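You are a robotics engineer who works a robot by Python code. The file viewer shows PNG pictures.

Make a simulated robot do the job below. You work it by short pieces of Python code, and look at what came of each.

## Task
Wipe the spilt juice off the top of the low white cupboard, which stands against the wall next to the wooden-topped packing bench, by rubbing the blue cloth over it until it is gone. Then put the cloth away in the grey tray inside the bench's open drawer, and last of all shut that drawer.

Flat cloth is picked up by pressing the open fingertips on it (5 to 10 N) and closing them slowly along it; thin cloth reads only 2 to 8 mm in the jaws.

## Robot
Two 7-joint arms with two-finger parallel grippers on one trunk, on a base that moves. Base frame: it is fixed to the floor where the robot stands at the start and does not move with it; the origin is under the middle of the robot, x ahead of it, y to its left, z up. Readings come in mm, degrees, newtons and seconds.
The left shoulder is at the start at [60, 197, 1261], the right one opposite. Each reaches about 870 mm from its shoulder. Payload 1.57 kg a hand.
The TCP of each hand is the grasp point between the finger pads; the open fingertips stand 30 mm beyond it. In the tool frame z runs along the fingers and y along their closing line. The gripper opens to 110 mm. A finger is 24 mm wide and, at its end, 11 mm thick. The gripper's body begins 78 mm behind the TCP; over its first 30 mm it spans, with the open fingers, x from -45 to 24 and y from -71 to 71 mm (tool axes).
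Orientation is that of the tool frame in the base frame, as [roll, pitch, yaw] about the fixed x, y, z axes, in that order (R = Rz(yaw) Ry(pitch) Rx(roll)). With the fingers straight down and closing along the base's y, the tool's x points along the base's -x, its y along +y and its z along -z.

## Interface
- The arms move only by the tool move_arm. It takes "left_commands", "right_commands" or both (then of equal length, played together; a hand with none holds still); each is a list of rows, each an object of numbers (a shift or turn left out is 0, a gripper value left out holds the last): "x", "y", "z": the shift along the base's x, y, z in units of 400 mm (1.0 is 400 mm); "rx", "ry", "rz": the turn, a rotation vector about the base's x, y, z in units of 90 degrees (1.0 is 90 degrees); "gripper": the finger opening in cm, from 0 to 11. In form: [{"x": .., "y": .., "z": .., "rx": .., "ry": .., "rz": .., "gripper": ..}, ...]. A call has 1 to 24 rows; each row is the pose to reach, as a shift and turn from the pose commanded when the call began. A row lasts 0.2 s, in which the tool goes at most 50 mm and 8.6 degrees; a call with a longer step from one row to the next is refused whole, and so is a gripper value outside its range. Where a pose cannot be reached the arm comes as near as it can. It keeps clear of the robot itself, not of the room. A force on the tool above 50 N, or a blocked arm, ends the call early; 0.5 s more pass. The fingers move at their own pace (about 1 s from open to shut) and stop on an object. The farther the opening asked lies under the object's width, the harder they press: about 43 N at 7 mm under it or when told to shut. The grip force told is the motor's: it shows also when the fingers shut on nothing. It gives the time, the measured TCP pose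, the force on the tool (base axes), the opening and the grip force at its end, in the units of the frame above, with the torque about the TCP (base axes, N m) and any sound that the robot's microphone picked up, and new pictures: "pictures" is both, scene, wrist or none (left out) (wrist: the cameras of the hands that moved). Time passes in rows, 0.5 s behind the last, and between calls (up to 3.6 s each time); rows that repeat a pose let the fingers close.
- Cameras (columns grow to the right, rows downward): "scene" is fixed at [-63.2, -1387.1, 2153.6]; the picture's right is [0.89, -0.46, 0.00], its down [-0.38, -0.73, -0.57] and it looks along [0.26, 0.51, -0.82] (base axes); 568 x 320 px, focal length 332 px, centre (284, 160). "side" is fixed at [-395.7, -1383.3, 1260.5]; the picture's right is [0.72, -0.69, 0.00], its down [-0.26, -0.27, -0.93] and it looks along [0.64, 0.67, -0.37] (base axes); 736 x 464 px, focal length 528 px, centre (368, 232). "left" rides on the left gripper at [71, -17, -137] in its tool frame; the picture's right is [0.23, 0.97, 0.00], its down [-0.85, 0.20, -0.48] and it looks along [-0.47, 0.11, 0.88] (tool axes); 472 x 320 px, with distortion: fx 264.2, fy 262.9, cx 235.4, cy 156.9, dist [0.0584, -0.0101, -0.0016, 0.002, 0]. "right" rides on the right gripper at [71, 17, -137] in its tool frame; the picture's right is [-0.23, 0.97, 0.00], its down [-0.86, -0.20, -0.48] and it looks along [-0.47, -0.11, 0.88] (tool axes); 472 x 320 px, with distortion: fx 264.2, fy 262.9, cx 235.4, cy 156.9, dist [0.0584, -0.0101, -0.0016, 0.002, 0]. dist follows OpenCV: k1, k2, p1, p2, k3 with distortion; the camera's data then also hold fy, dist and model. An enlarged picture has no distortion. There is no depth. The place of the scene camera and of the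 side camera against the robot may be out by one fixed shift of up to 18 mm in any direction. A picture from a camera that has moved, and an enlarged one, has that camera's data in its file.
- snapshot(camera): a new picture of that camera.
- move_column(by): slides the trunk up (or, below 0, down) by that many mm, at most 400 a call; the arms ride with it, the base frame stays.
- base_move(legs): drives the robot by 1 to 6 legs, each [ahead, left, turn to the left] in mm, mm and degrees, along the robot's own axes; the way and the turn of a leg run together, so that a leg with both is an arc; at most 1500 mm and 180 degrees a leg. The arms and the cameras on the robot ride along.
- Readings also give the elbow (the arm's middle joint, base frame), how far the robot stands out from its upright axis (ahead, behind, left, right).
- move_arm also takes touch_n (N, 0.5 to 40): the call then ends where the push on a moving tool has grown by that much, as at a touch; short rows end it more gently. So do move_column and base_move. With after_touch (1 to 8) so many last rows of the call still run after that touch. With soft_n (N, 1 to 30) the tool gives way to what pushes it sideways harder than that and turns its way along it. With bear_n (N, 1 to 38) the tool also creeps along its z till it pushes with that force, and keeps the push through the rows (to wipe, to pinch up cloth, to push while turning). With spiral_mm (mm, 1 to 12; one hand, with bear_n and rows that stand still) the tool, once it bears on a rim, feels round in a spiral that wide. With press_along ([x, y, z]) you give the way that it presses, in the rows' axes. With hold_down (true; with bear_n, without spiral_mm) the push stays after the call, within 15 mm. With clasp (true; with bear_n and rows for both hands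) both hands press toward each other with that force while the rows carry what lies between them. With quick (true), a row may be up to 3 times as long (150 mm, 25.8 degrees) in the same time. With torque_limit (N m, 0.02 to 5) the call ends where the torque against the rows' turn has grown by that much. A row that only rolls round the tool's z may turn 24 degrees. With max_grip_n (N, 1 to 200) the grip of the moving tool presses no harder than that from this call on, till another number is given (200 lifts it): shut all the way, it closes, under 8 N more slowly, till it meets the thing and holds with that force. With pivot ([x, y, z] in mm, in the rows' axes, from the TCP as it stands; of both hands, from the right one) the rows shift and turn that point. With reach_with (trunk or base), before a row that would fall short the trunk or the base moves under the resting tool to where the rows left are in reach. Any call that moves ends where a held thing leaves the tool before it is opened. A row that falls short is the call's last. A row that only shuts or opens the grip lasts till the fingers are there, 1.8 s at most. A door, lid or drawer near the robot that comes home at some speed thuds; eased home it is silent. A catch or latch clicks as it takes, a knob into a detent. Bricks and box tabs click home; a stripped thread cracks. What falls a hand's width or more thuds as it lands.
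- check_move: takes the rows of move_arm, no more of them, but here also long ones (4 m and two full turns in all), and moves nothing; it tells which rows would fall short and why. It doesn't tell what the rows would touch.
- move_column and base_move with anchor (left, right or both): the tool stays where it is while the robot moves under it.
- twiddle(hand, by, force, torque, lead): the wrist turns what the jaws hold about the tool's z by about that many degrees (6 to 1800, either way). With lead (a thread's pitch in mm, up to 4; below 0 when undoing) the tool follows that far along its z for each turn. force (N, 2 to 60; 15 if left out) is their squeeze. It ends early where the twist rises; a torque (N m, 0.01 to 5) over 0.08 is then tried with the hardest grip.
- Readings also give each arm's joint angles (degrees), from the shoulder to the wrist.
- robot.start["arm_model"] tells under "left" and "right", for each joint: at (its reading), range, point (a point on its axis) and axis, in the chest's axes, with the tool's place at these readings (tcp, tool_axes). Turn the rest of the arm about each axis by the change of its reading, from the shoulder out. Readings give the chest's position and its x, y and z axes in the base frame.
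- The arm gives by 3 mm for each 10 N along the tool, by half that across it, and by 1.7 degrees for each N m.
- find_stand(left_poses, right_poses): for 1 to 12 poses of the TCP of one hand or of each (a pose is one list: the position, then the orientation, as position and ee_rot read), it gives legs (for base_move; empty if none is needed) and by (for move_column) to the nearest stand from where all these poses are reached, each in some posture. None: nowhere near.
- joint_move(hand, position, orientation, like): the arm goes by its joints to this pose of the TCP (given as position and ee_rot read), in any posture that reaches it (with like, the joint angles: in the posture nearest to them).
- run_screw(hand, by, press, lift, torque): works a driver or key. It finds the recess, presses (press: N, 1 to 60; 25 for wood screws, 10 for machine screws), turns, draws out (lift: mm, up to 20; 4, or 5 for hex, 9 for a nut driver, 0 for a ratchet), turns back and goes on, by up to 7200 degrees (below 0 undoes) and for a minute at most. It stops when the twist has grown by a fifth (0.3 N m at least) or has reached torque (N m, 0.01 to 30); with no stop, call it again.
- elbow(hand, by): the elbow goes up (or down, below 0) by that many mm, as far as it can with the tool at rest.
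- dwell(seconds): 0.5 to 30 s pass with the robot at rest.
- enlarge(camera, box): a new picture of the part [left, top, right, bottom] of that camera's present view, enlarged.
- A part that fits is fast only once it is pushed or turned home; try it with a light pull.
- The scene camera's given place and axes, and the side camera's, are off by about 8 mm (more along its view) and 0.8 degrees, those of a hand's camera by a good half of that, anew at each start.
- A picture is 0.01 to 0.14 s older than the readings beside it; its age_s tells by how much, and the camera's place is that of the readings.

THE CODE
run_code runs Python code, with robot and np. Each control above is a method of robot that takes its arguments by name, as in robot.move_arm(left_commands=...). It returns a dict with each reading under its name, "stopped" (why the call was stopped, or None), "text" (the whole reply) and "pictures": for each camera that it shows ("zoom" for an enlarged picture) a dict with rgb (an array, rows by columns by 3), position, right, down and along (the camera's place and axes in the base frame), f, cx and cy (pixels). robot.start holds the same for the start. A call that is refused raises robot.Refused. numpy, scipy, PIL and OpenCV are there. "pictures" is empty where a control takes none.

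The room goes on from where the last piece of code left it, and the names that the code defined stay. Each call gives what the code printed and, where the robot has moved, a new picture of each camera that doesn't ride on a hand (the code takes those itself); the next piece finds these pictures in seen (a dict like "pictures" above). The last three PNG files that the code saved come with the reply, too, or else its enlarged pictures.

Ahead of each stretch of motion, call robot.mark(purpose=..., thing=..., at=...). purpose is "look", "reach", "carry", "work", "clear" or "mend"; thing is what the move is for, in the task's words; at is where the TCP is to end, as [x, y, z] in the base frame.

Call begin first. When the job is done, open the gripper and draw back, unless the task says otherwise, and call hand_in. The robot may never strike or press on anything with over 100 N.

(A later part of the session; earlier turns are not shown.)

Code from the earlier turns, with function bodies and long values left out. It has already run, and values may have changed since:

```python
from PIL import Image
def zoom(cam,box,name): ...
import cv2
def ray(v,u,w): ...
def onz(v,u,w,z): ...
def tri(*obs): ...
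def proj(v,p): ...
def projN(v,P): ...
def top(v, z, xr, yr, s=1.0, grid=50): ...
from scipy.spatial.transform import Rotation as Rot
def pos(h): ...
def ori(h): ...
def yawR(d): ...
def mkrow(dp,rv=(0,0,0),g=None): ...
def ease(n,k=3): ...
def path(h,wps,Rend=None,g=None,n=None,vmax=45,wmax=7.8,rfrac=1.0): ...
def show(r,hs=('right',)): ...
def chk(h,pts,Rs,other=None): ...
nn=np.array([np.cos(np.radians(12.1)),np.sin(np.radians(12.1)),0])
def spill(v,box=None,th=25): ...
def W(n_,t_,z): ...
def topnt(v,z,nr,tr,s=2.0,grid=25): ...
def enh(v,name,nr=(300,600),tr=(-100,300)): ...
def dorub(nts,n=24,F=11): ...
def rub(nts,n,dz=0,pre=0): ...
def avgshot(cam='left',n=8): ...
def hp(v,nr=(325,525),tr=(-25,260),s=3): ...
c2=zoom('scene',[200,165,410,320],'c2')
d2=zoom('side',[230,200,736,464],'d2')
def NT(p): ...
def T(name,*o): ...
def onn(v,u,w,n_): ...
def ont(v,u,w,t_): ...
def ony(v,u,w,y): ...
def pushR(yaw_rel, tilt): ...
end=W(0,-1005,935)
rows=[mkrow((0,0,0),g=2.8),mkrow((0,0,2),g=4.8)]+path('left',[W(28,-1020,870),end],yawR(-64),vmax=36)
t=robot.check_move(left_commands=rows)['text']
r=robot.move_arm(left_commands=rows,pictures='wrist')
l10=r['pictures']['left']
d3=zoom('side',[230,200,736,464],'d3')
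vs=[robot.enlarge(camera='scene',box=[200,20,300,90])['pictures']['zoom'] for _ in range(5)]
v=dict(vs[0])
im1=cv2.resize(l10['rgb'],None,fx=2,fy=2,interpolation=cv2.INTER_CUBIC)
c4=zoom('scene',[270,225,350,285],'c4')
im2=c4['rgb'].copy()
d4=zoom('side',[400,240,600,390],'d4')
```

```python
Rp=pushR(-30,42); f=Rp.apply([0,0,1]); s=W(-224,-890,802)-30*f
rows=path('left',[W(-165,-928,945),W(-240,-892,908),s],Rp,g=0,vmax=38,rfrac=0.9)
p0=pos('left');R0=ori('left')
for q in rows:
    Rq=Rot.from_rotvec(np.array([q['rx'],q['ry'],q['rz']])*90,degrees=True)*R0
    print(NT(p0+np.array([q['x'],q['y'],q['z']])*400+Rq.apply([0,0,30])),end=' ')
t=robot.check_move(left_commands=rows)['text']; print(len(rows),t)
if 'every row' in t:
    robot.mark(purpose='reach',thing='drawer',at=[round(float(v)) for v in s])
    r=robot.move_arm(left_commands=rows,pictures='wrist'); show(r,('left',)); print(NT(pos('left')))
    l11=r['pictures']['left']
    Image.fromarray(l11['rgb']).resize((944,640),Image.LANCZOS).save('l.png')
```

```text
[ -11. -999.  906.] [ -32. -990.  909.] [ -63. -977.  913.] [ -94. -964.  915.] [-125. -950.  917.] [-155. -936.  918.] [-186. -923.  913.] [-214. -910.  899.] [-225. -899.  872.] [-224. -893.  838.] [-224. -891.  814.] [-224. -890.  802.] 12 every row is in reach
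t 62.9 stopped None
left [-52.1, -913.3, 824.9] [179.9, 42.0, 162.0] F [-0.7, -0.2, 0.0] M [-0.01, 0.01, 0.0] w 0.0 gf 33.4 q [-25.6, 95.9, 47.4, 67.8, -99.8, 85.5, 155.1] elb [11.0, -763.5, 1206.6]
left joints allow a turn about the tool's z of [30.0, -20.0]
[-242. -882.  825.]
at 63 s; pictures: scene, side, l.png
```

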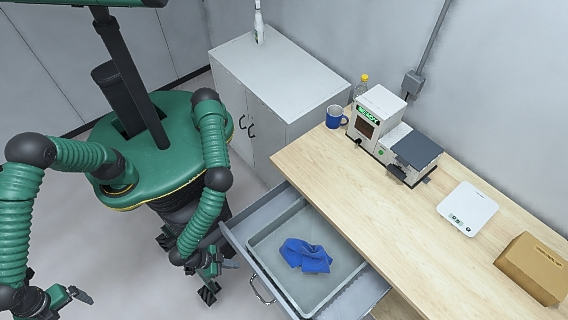

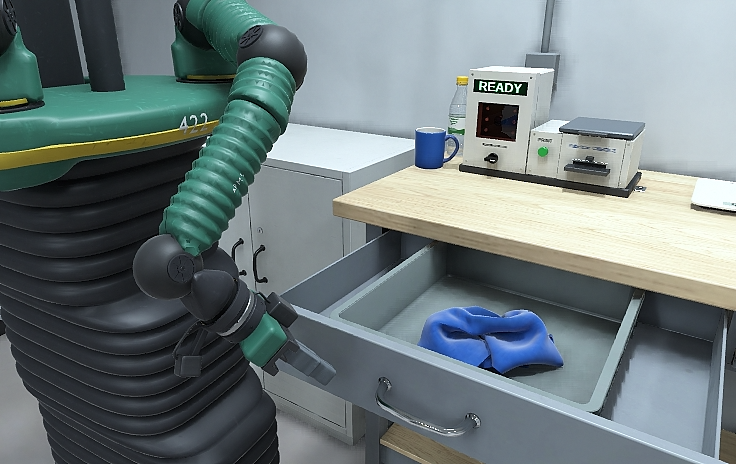

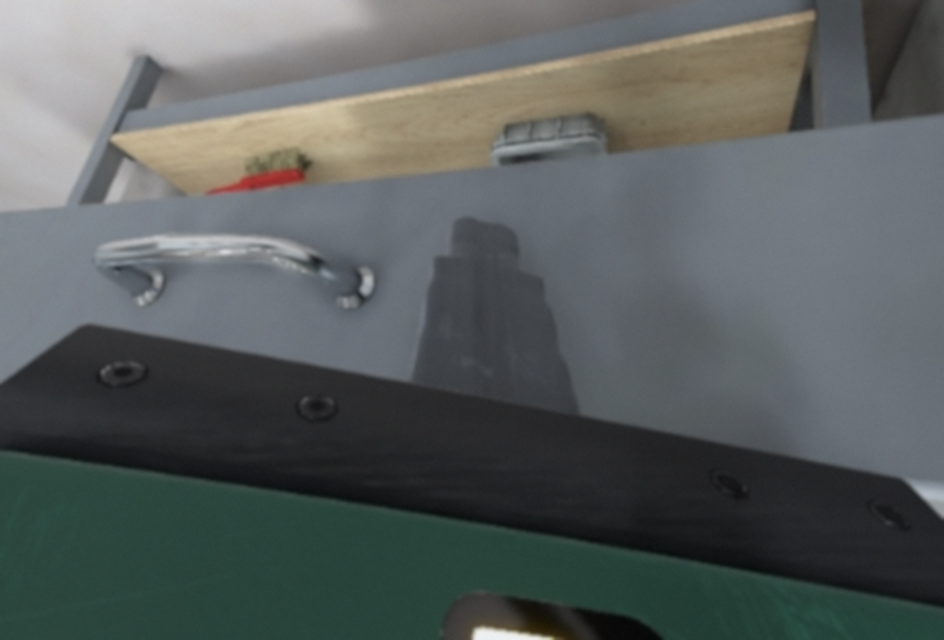

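```python
T('handle L foot',(c2,181,227),(d2,225,347),(l11,177,143))
print('face bottom',NT(onn(l11,240,84,-190)),'leg foot far',NT(onz(l11,68,28,0)))
Re=pushR(-30,60)
p0=pos('left');R0=ori('left'); tip0=p0+R0.apply([0,0,30]); rv=(Re*R0.inv()).as_rotvec(degrees=True)
v=np.array([7,8,8,10,15,21]+[26]*9+[20,13,7],float); D=np.cumsum(v); D*= (118-tip0@nn)/D[-1]
rows=[]
for d_ in D:
    e=np.clip((d_-30)/(D[-1]-30),0,1)
    Rq=Rot.from_rotvec(rv*e,degrees=True)*R0
    rows.append(mkrow(tip0+nn*d_+[0,0,-2*e]-Rq.apply([0,0,30])-p0,rv*e))
t=robot.check_move(left_commands=rows)['text']; print(len(rows),t)
q=dict(rows[-1]); q['x']+=nn[0]*110/400; q['y']+=nn[1]*110/400
t2=robot.check_move(left_commands=rows+[q])['text']; print(t2)
if 'every row' in t and 'every row' in t2:
    robot.mark(purpose='work',thing='drawer',at=[round(float(x)) for x in W(190,-890,800)-Re.apply([0,0,30])])
    r=robot.move_arm(left_commands=rows,pictures='wrist'); show(r,('left',)); print(NT(pos('left')+ori('left').apply([0,0,30])))
    l12=r['pictures']['left']
    Image.fromarray(l12['rgb']).resize((944,640),Image.LANCZOS).save('l.png')
    zoom('side',[300,150,736,420],'d5')
```

```text
handle L foot [  15.5 -983.5  800.9] [-191. -965.  801.] [9.8, 12.9, 8.3]
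face bottom [-190. -911.  733.] leg foot far [  232. -2036.     0.]
18 every row is in reach
every row is in reach
t 66.9 stopped None
left [277.4, -837.9, 816.1] [-179.9, 59.7, 161.7] F [-1.5, 0.3, 0.7] M [-0.02, 0.01, 0.0] w 0.0 gf 33.5 q [9.9, 91.8, 24.6, 101.9, -131.0, 86.8, 172.8] elb [211.3, -744.0, 1221.2]
left joints allow a turn about the tool's z of [250.0, -30.0]
[ 118. -891.  801.]
d5 (464, 736, 3) {'position': array([ -395.7, -1383.3,  1260.5]), 'right': array([ 0.72, -0.69,  0.  ]), 'down': array([-0.26, -0.27, -0.93]), 'along': array([ 0.64,  0.67, -0.37]), 'f': 891.9, 'cx': 114.8, 'cy': 142.5, 'age_s': 0.104}
at 67 s; pictures: scene, side, l.png, d5.png
```

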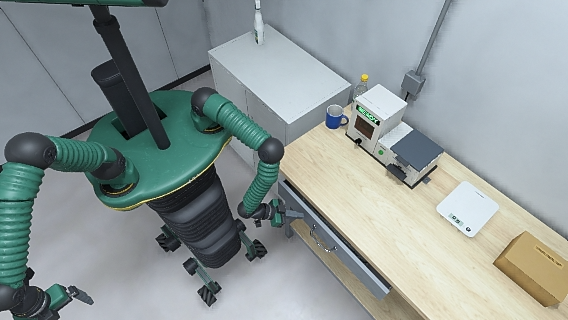

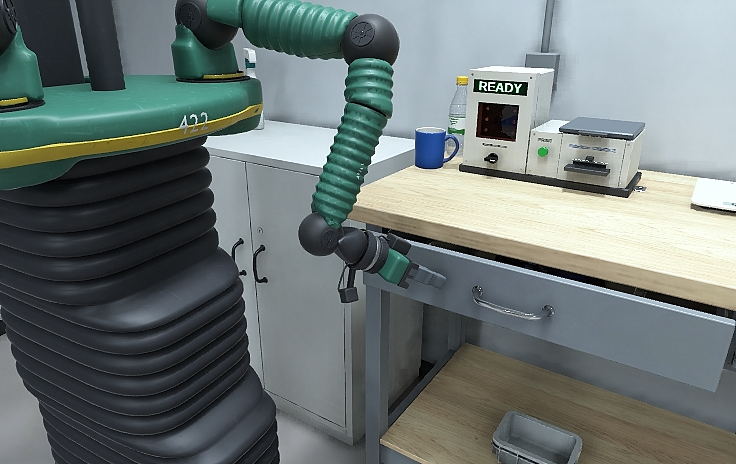

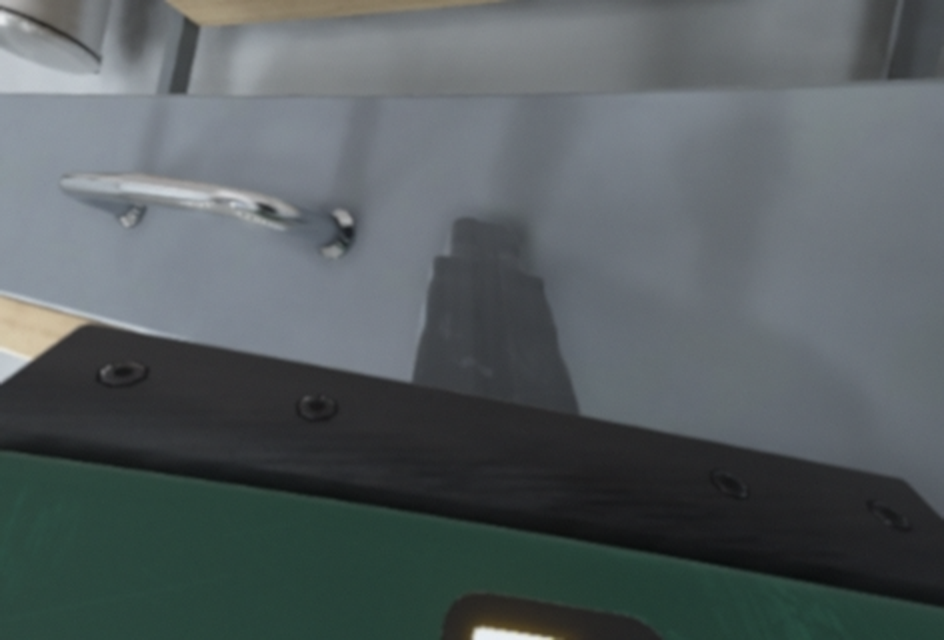

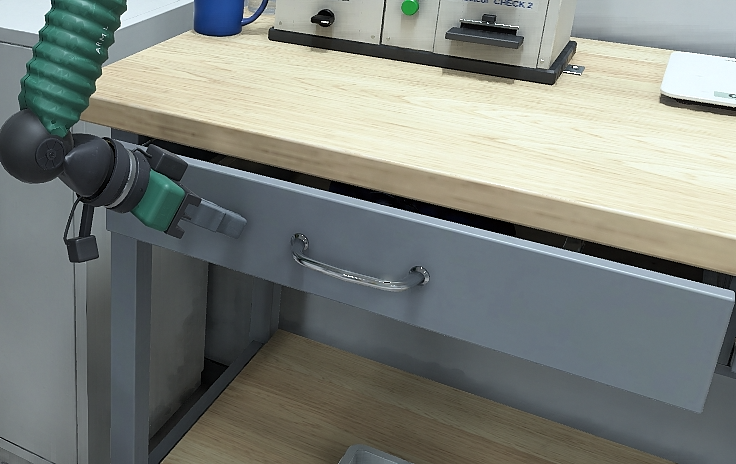

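```python
Re=pushR(-15,62)*Rot.from_euler('z',15,degrees=True)
p0=pos('left');R0=ori('left'); tip0=p0+R0.apply([0,0,30]); rv=(Re*R0.inv()).as_rotvec(degrees=True)
print('body corners at tip n=205',[NT(W(205,-890,799)+Re.apply([x,y,-108])) for x in (-45,24) for y in (-71,71)])
rows=[]
for i in range(22):
    e=min(1,(i+1)/9); Rq=Rot.from_rotvec(rv*e,degrees=True)*R0
    rows.append(mkrow(tip0+nn*5*(i+1)+[0,0,-2*e]-Rq.apply([0,0,30])-p0,rv*e))
t=robot.check_move(left_commands=rows)['text']; print(len(rows),t)
if 'every row' in t:
    r=robot.move_arm(left_commands=rows,touch_n=10,pictures='wrist'); show(r,('left',)); print(NT(pos('left')+ori('left').apply([0,0,30])))
    l13=r['pictures']['left']
    Image.fromarray(l13['rgb']).resize((944,640),Image.LANCZOS).save('l.png')
    zoom('side',[300,150,736,420],'d5')
```

```text
body corners at tip n=205 [array([ 104., -946.,  872.]), array([ 156., -818.,  904.]), array([  78., -921.,  813.]), array([ 130., -792.,  845.])]
22 every row is in reach
t 71.7 stopped stopped in row 21 (left hand): the force on the tool changed by as much as was asked; the commanded pose now lies on the row's line, as far along as the tool got
left [365.7, -825.4, 812.4] [153.9, 58.6, 147.4] F [-3.6, 0.3, -0.7] M [-0.04, 0.03, 0.03] w 0.0 gf 33.5 q [14.1, 92.1, 21.2, 89.6, -121.2, 80.9, 154.6] elb [234.9, -733.7, 1216.6]
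left joints allow a turn about the tool's z of [330.0, -40.0]
heard click
stopped in row 21 (left hand) the force on the tool changed by as much as was asked; the commanded pose now lies on the row's line, as far along as the tool got
[ 210. -891.  798.]
d5 (464, 736, 3) {'position': array([ -395.7, -1383.3,  1260.5]), 'right': array([ 0.72, -0.69,  0.  ]), 'down': array([-0.26, -0.27, -0.93]), 'along': array([ 0.64,  0.67, -0.37]), 'f': 891.9, 'cx': 114.8, 'cy': 142.5, 'age_s': 0.106}
at 72 s; pictures: scene, side, l.png, d5.png
```

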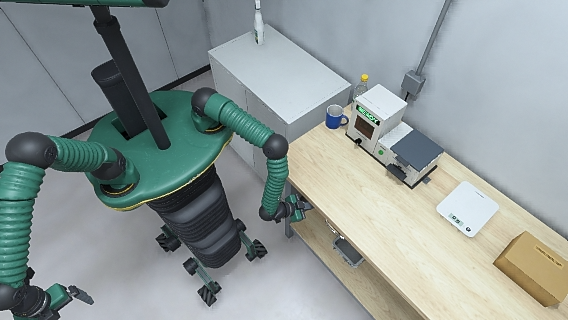

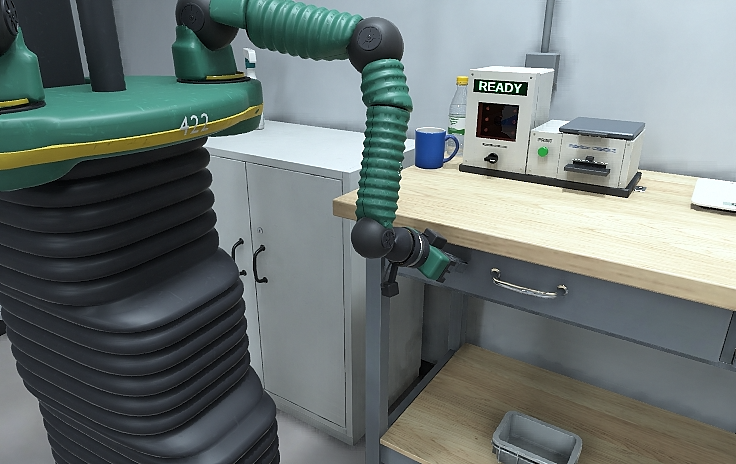

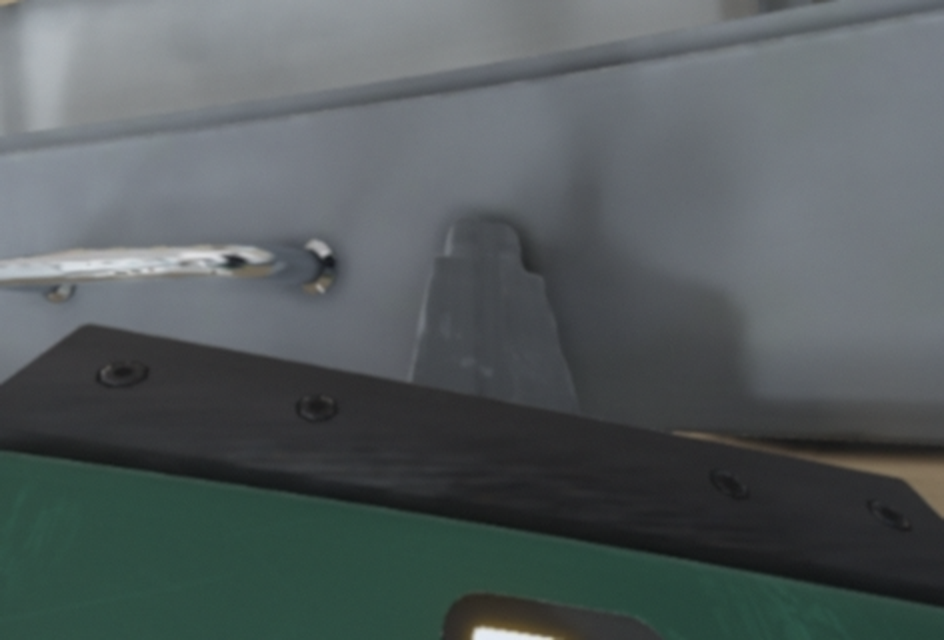

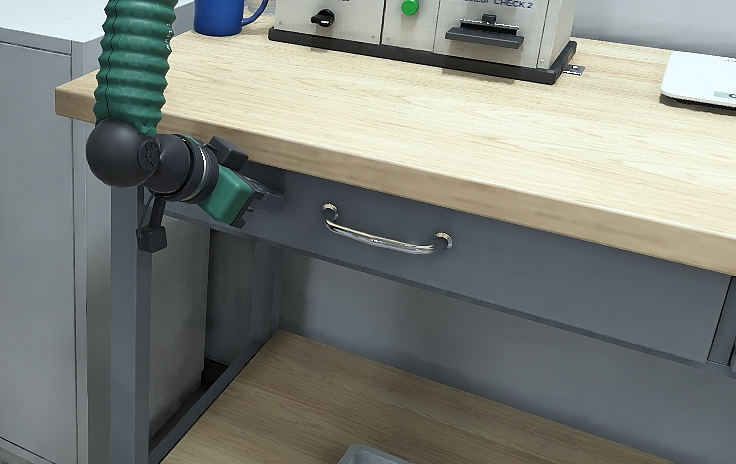

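```python
zoom('side',[640,290,736,380],'d6')
```

```text
d6 (464, 736, 3) {'position': array([ -395.7, -1383.3,  1260.5]), 'right': array([ 0.72, -0.69,  0.  ]), 'down': array([-0.26, -0.27, -0.93]), 'along': array([ 0.64,  0.67, -0.37]), 'f': 2724.0, 'cx': -1161.2, 'cy': -299.0, 'age_s': 0.106}
at 72 s; pictures: d6.png
```

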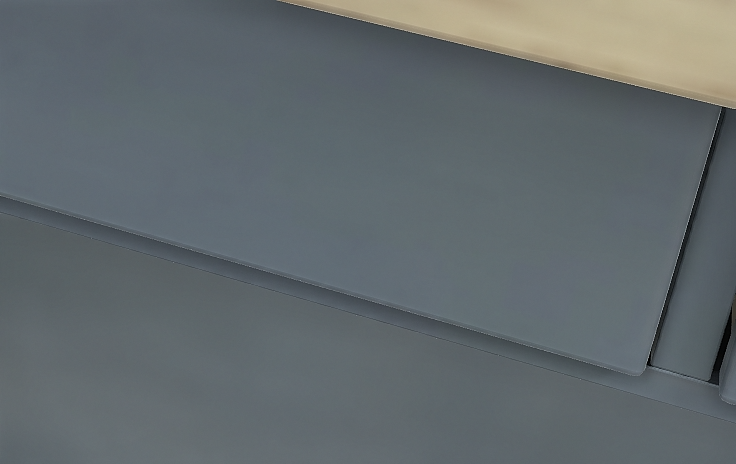

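```python
end=W(-10,-890,905)
rows=path('left',[W(90,-884,828),end],pushR(-30,42)*Rot.from_euler('z',20,degrees=True),vmax=40)
for i,q in enumerate(rows): q['gripper']=float(np.clip((i-1)*11/(len(rows)-3),0,11))
t=robot.check_move(left_commands=rows)['text']; print(len(rows),t)
if 'every row' in t:
    robot.mark(purpose='clear',thing='drawer',at=[round(float(v)) for v in end])
    r=robot.move_arm(left_commands=rows); show(r,('left',))
    zoom('side',[300,150,736,420],'d5'); zoom('side',[640,290,736,380],'d6'); zoom('scene',[190,0,370,140],'a1')
```

```text
8 every row is in reach
t 73.6 stopped None
left [179.6, -870.7, 904.5] [162.6, 38.9, 135.8] F [-0.6, 0.2, -0.4] M [-0.01, -0.02, 0.01] w 110.1 gf 0.0 q [10.4, 72.5, 40.6, 112.9, -110.8, 77.1, 141.0] elb [204.1, -742.1, 1330.0]
left joints allow a turn about the tool's z of [320.0, -60.0]
d5 (464, 736, 3) {'position': array([ -395.7, -1383.3,  1260.5]), 'right': array([ 0.72, -0.69,  0.  ]), 'down': array([-0.26, -0.27, -0.93]), 'along': array([ 0.64,  0.67, -0.37]), 'f': 891.9, 'cx': 114.8, 'cy': 142.5, 'age_s': 0.102}
d6 (464, 736, 3) {'position': array([ -395.7, -1383.3,  1260.5]), 'right': array([ 0.72, -0.69,  0.  ]), 'down': array([-0.26, -0.27, -0.93]), 'along': array([ 0.64,  0.67, -0.37]), 'f': 2724.0, 'cx': -1161.2, 'cy': -299.0, 'age_s': 0.102}
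a1 (320, 568, 3) {'position': array([  -63.2, -1387.1,  2153.6]), 'right': array([ 0.89, -0.46,  0.  ]), 'down': array([-0.38, -0.73, -0.57]), 'along': array([ 0.26,  0.51, -0.82]), 'f': 757.6, 'cx': 293.1, 'cy': 365.7, 'age_s': 0.074}
at 74 s; pictures: scene, side, d5.png, d6.png, a1.png
```

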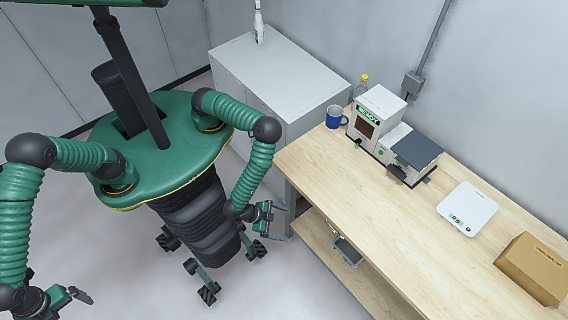

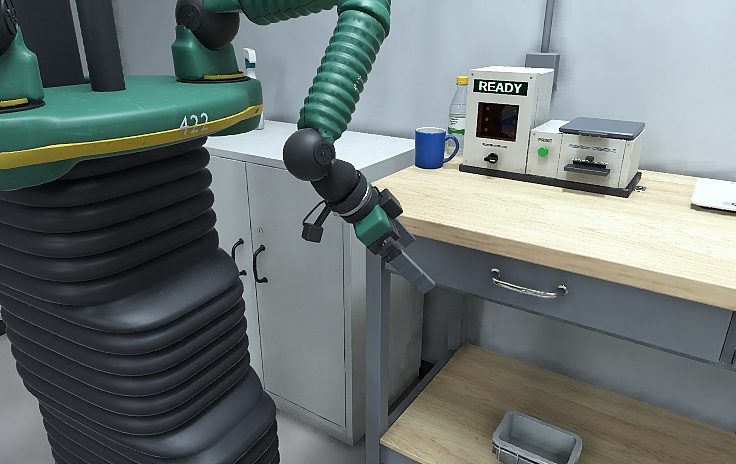

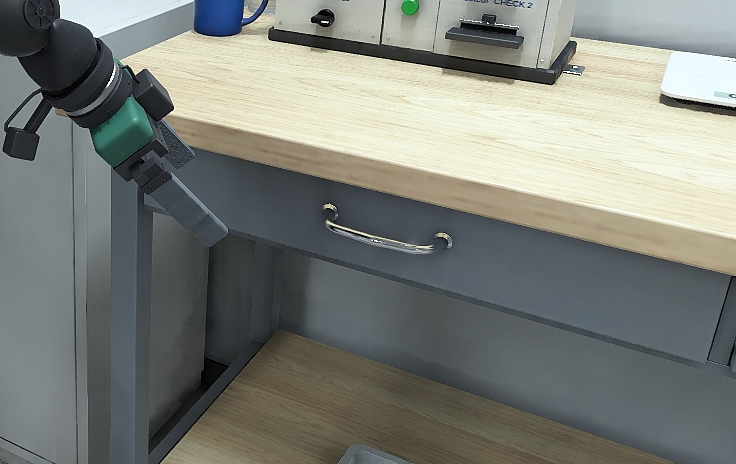

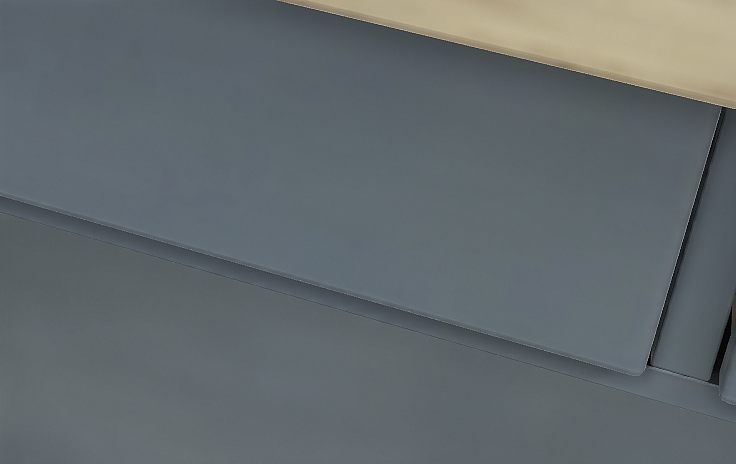

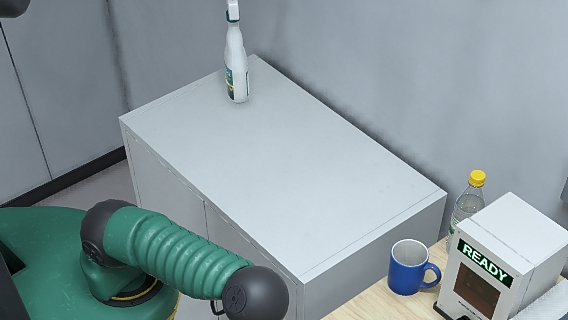

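Request:
hand_in()

```text
Handed in.
```

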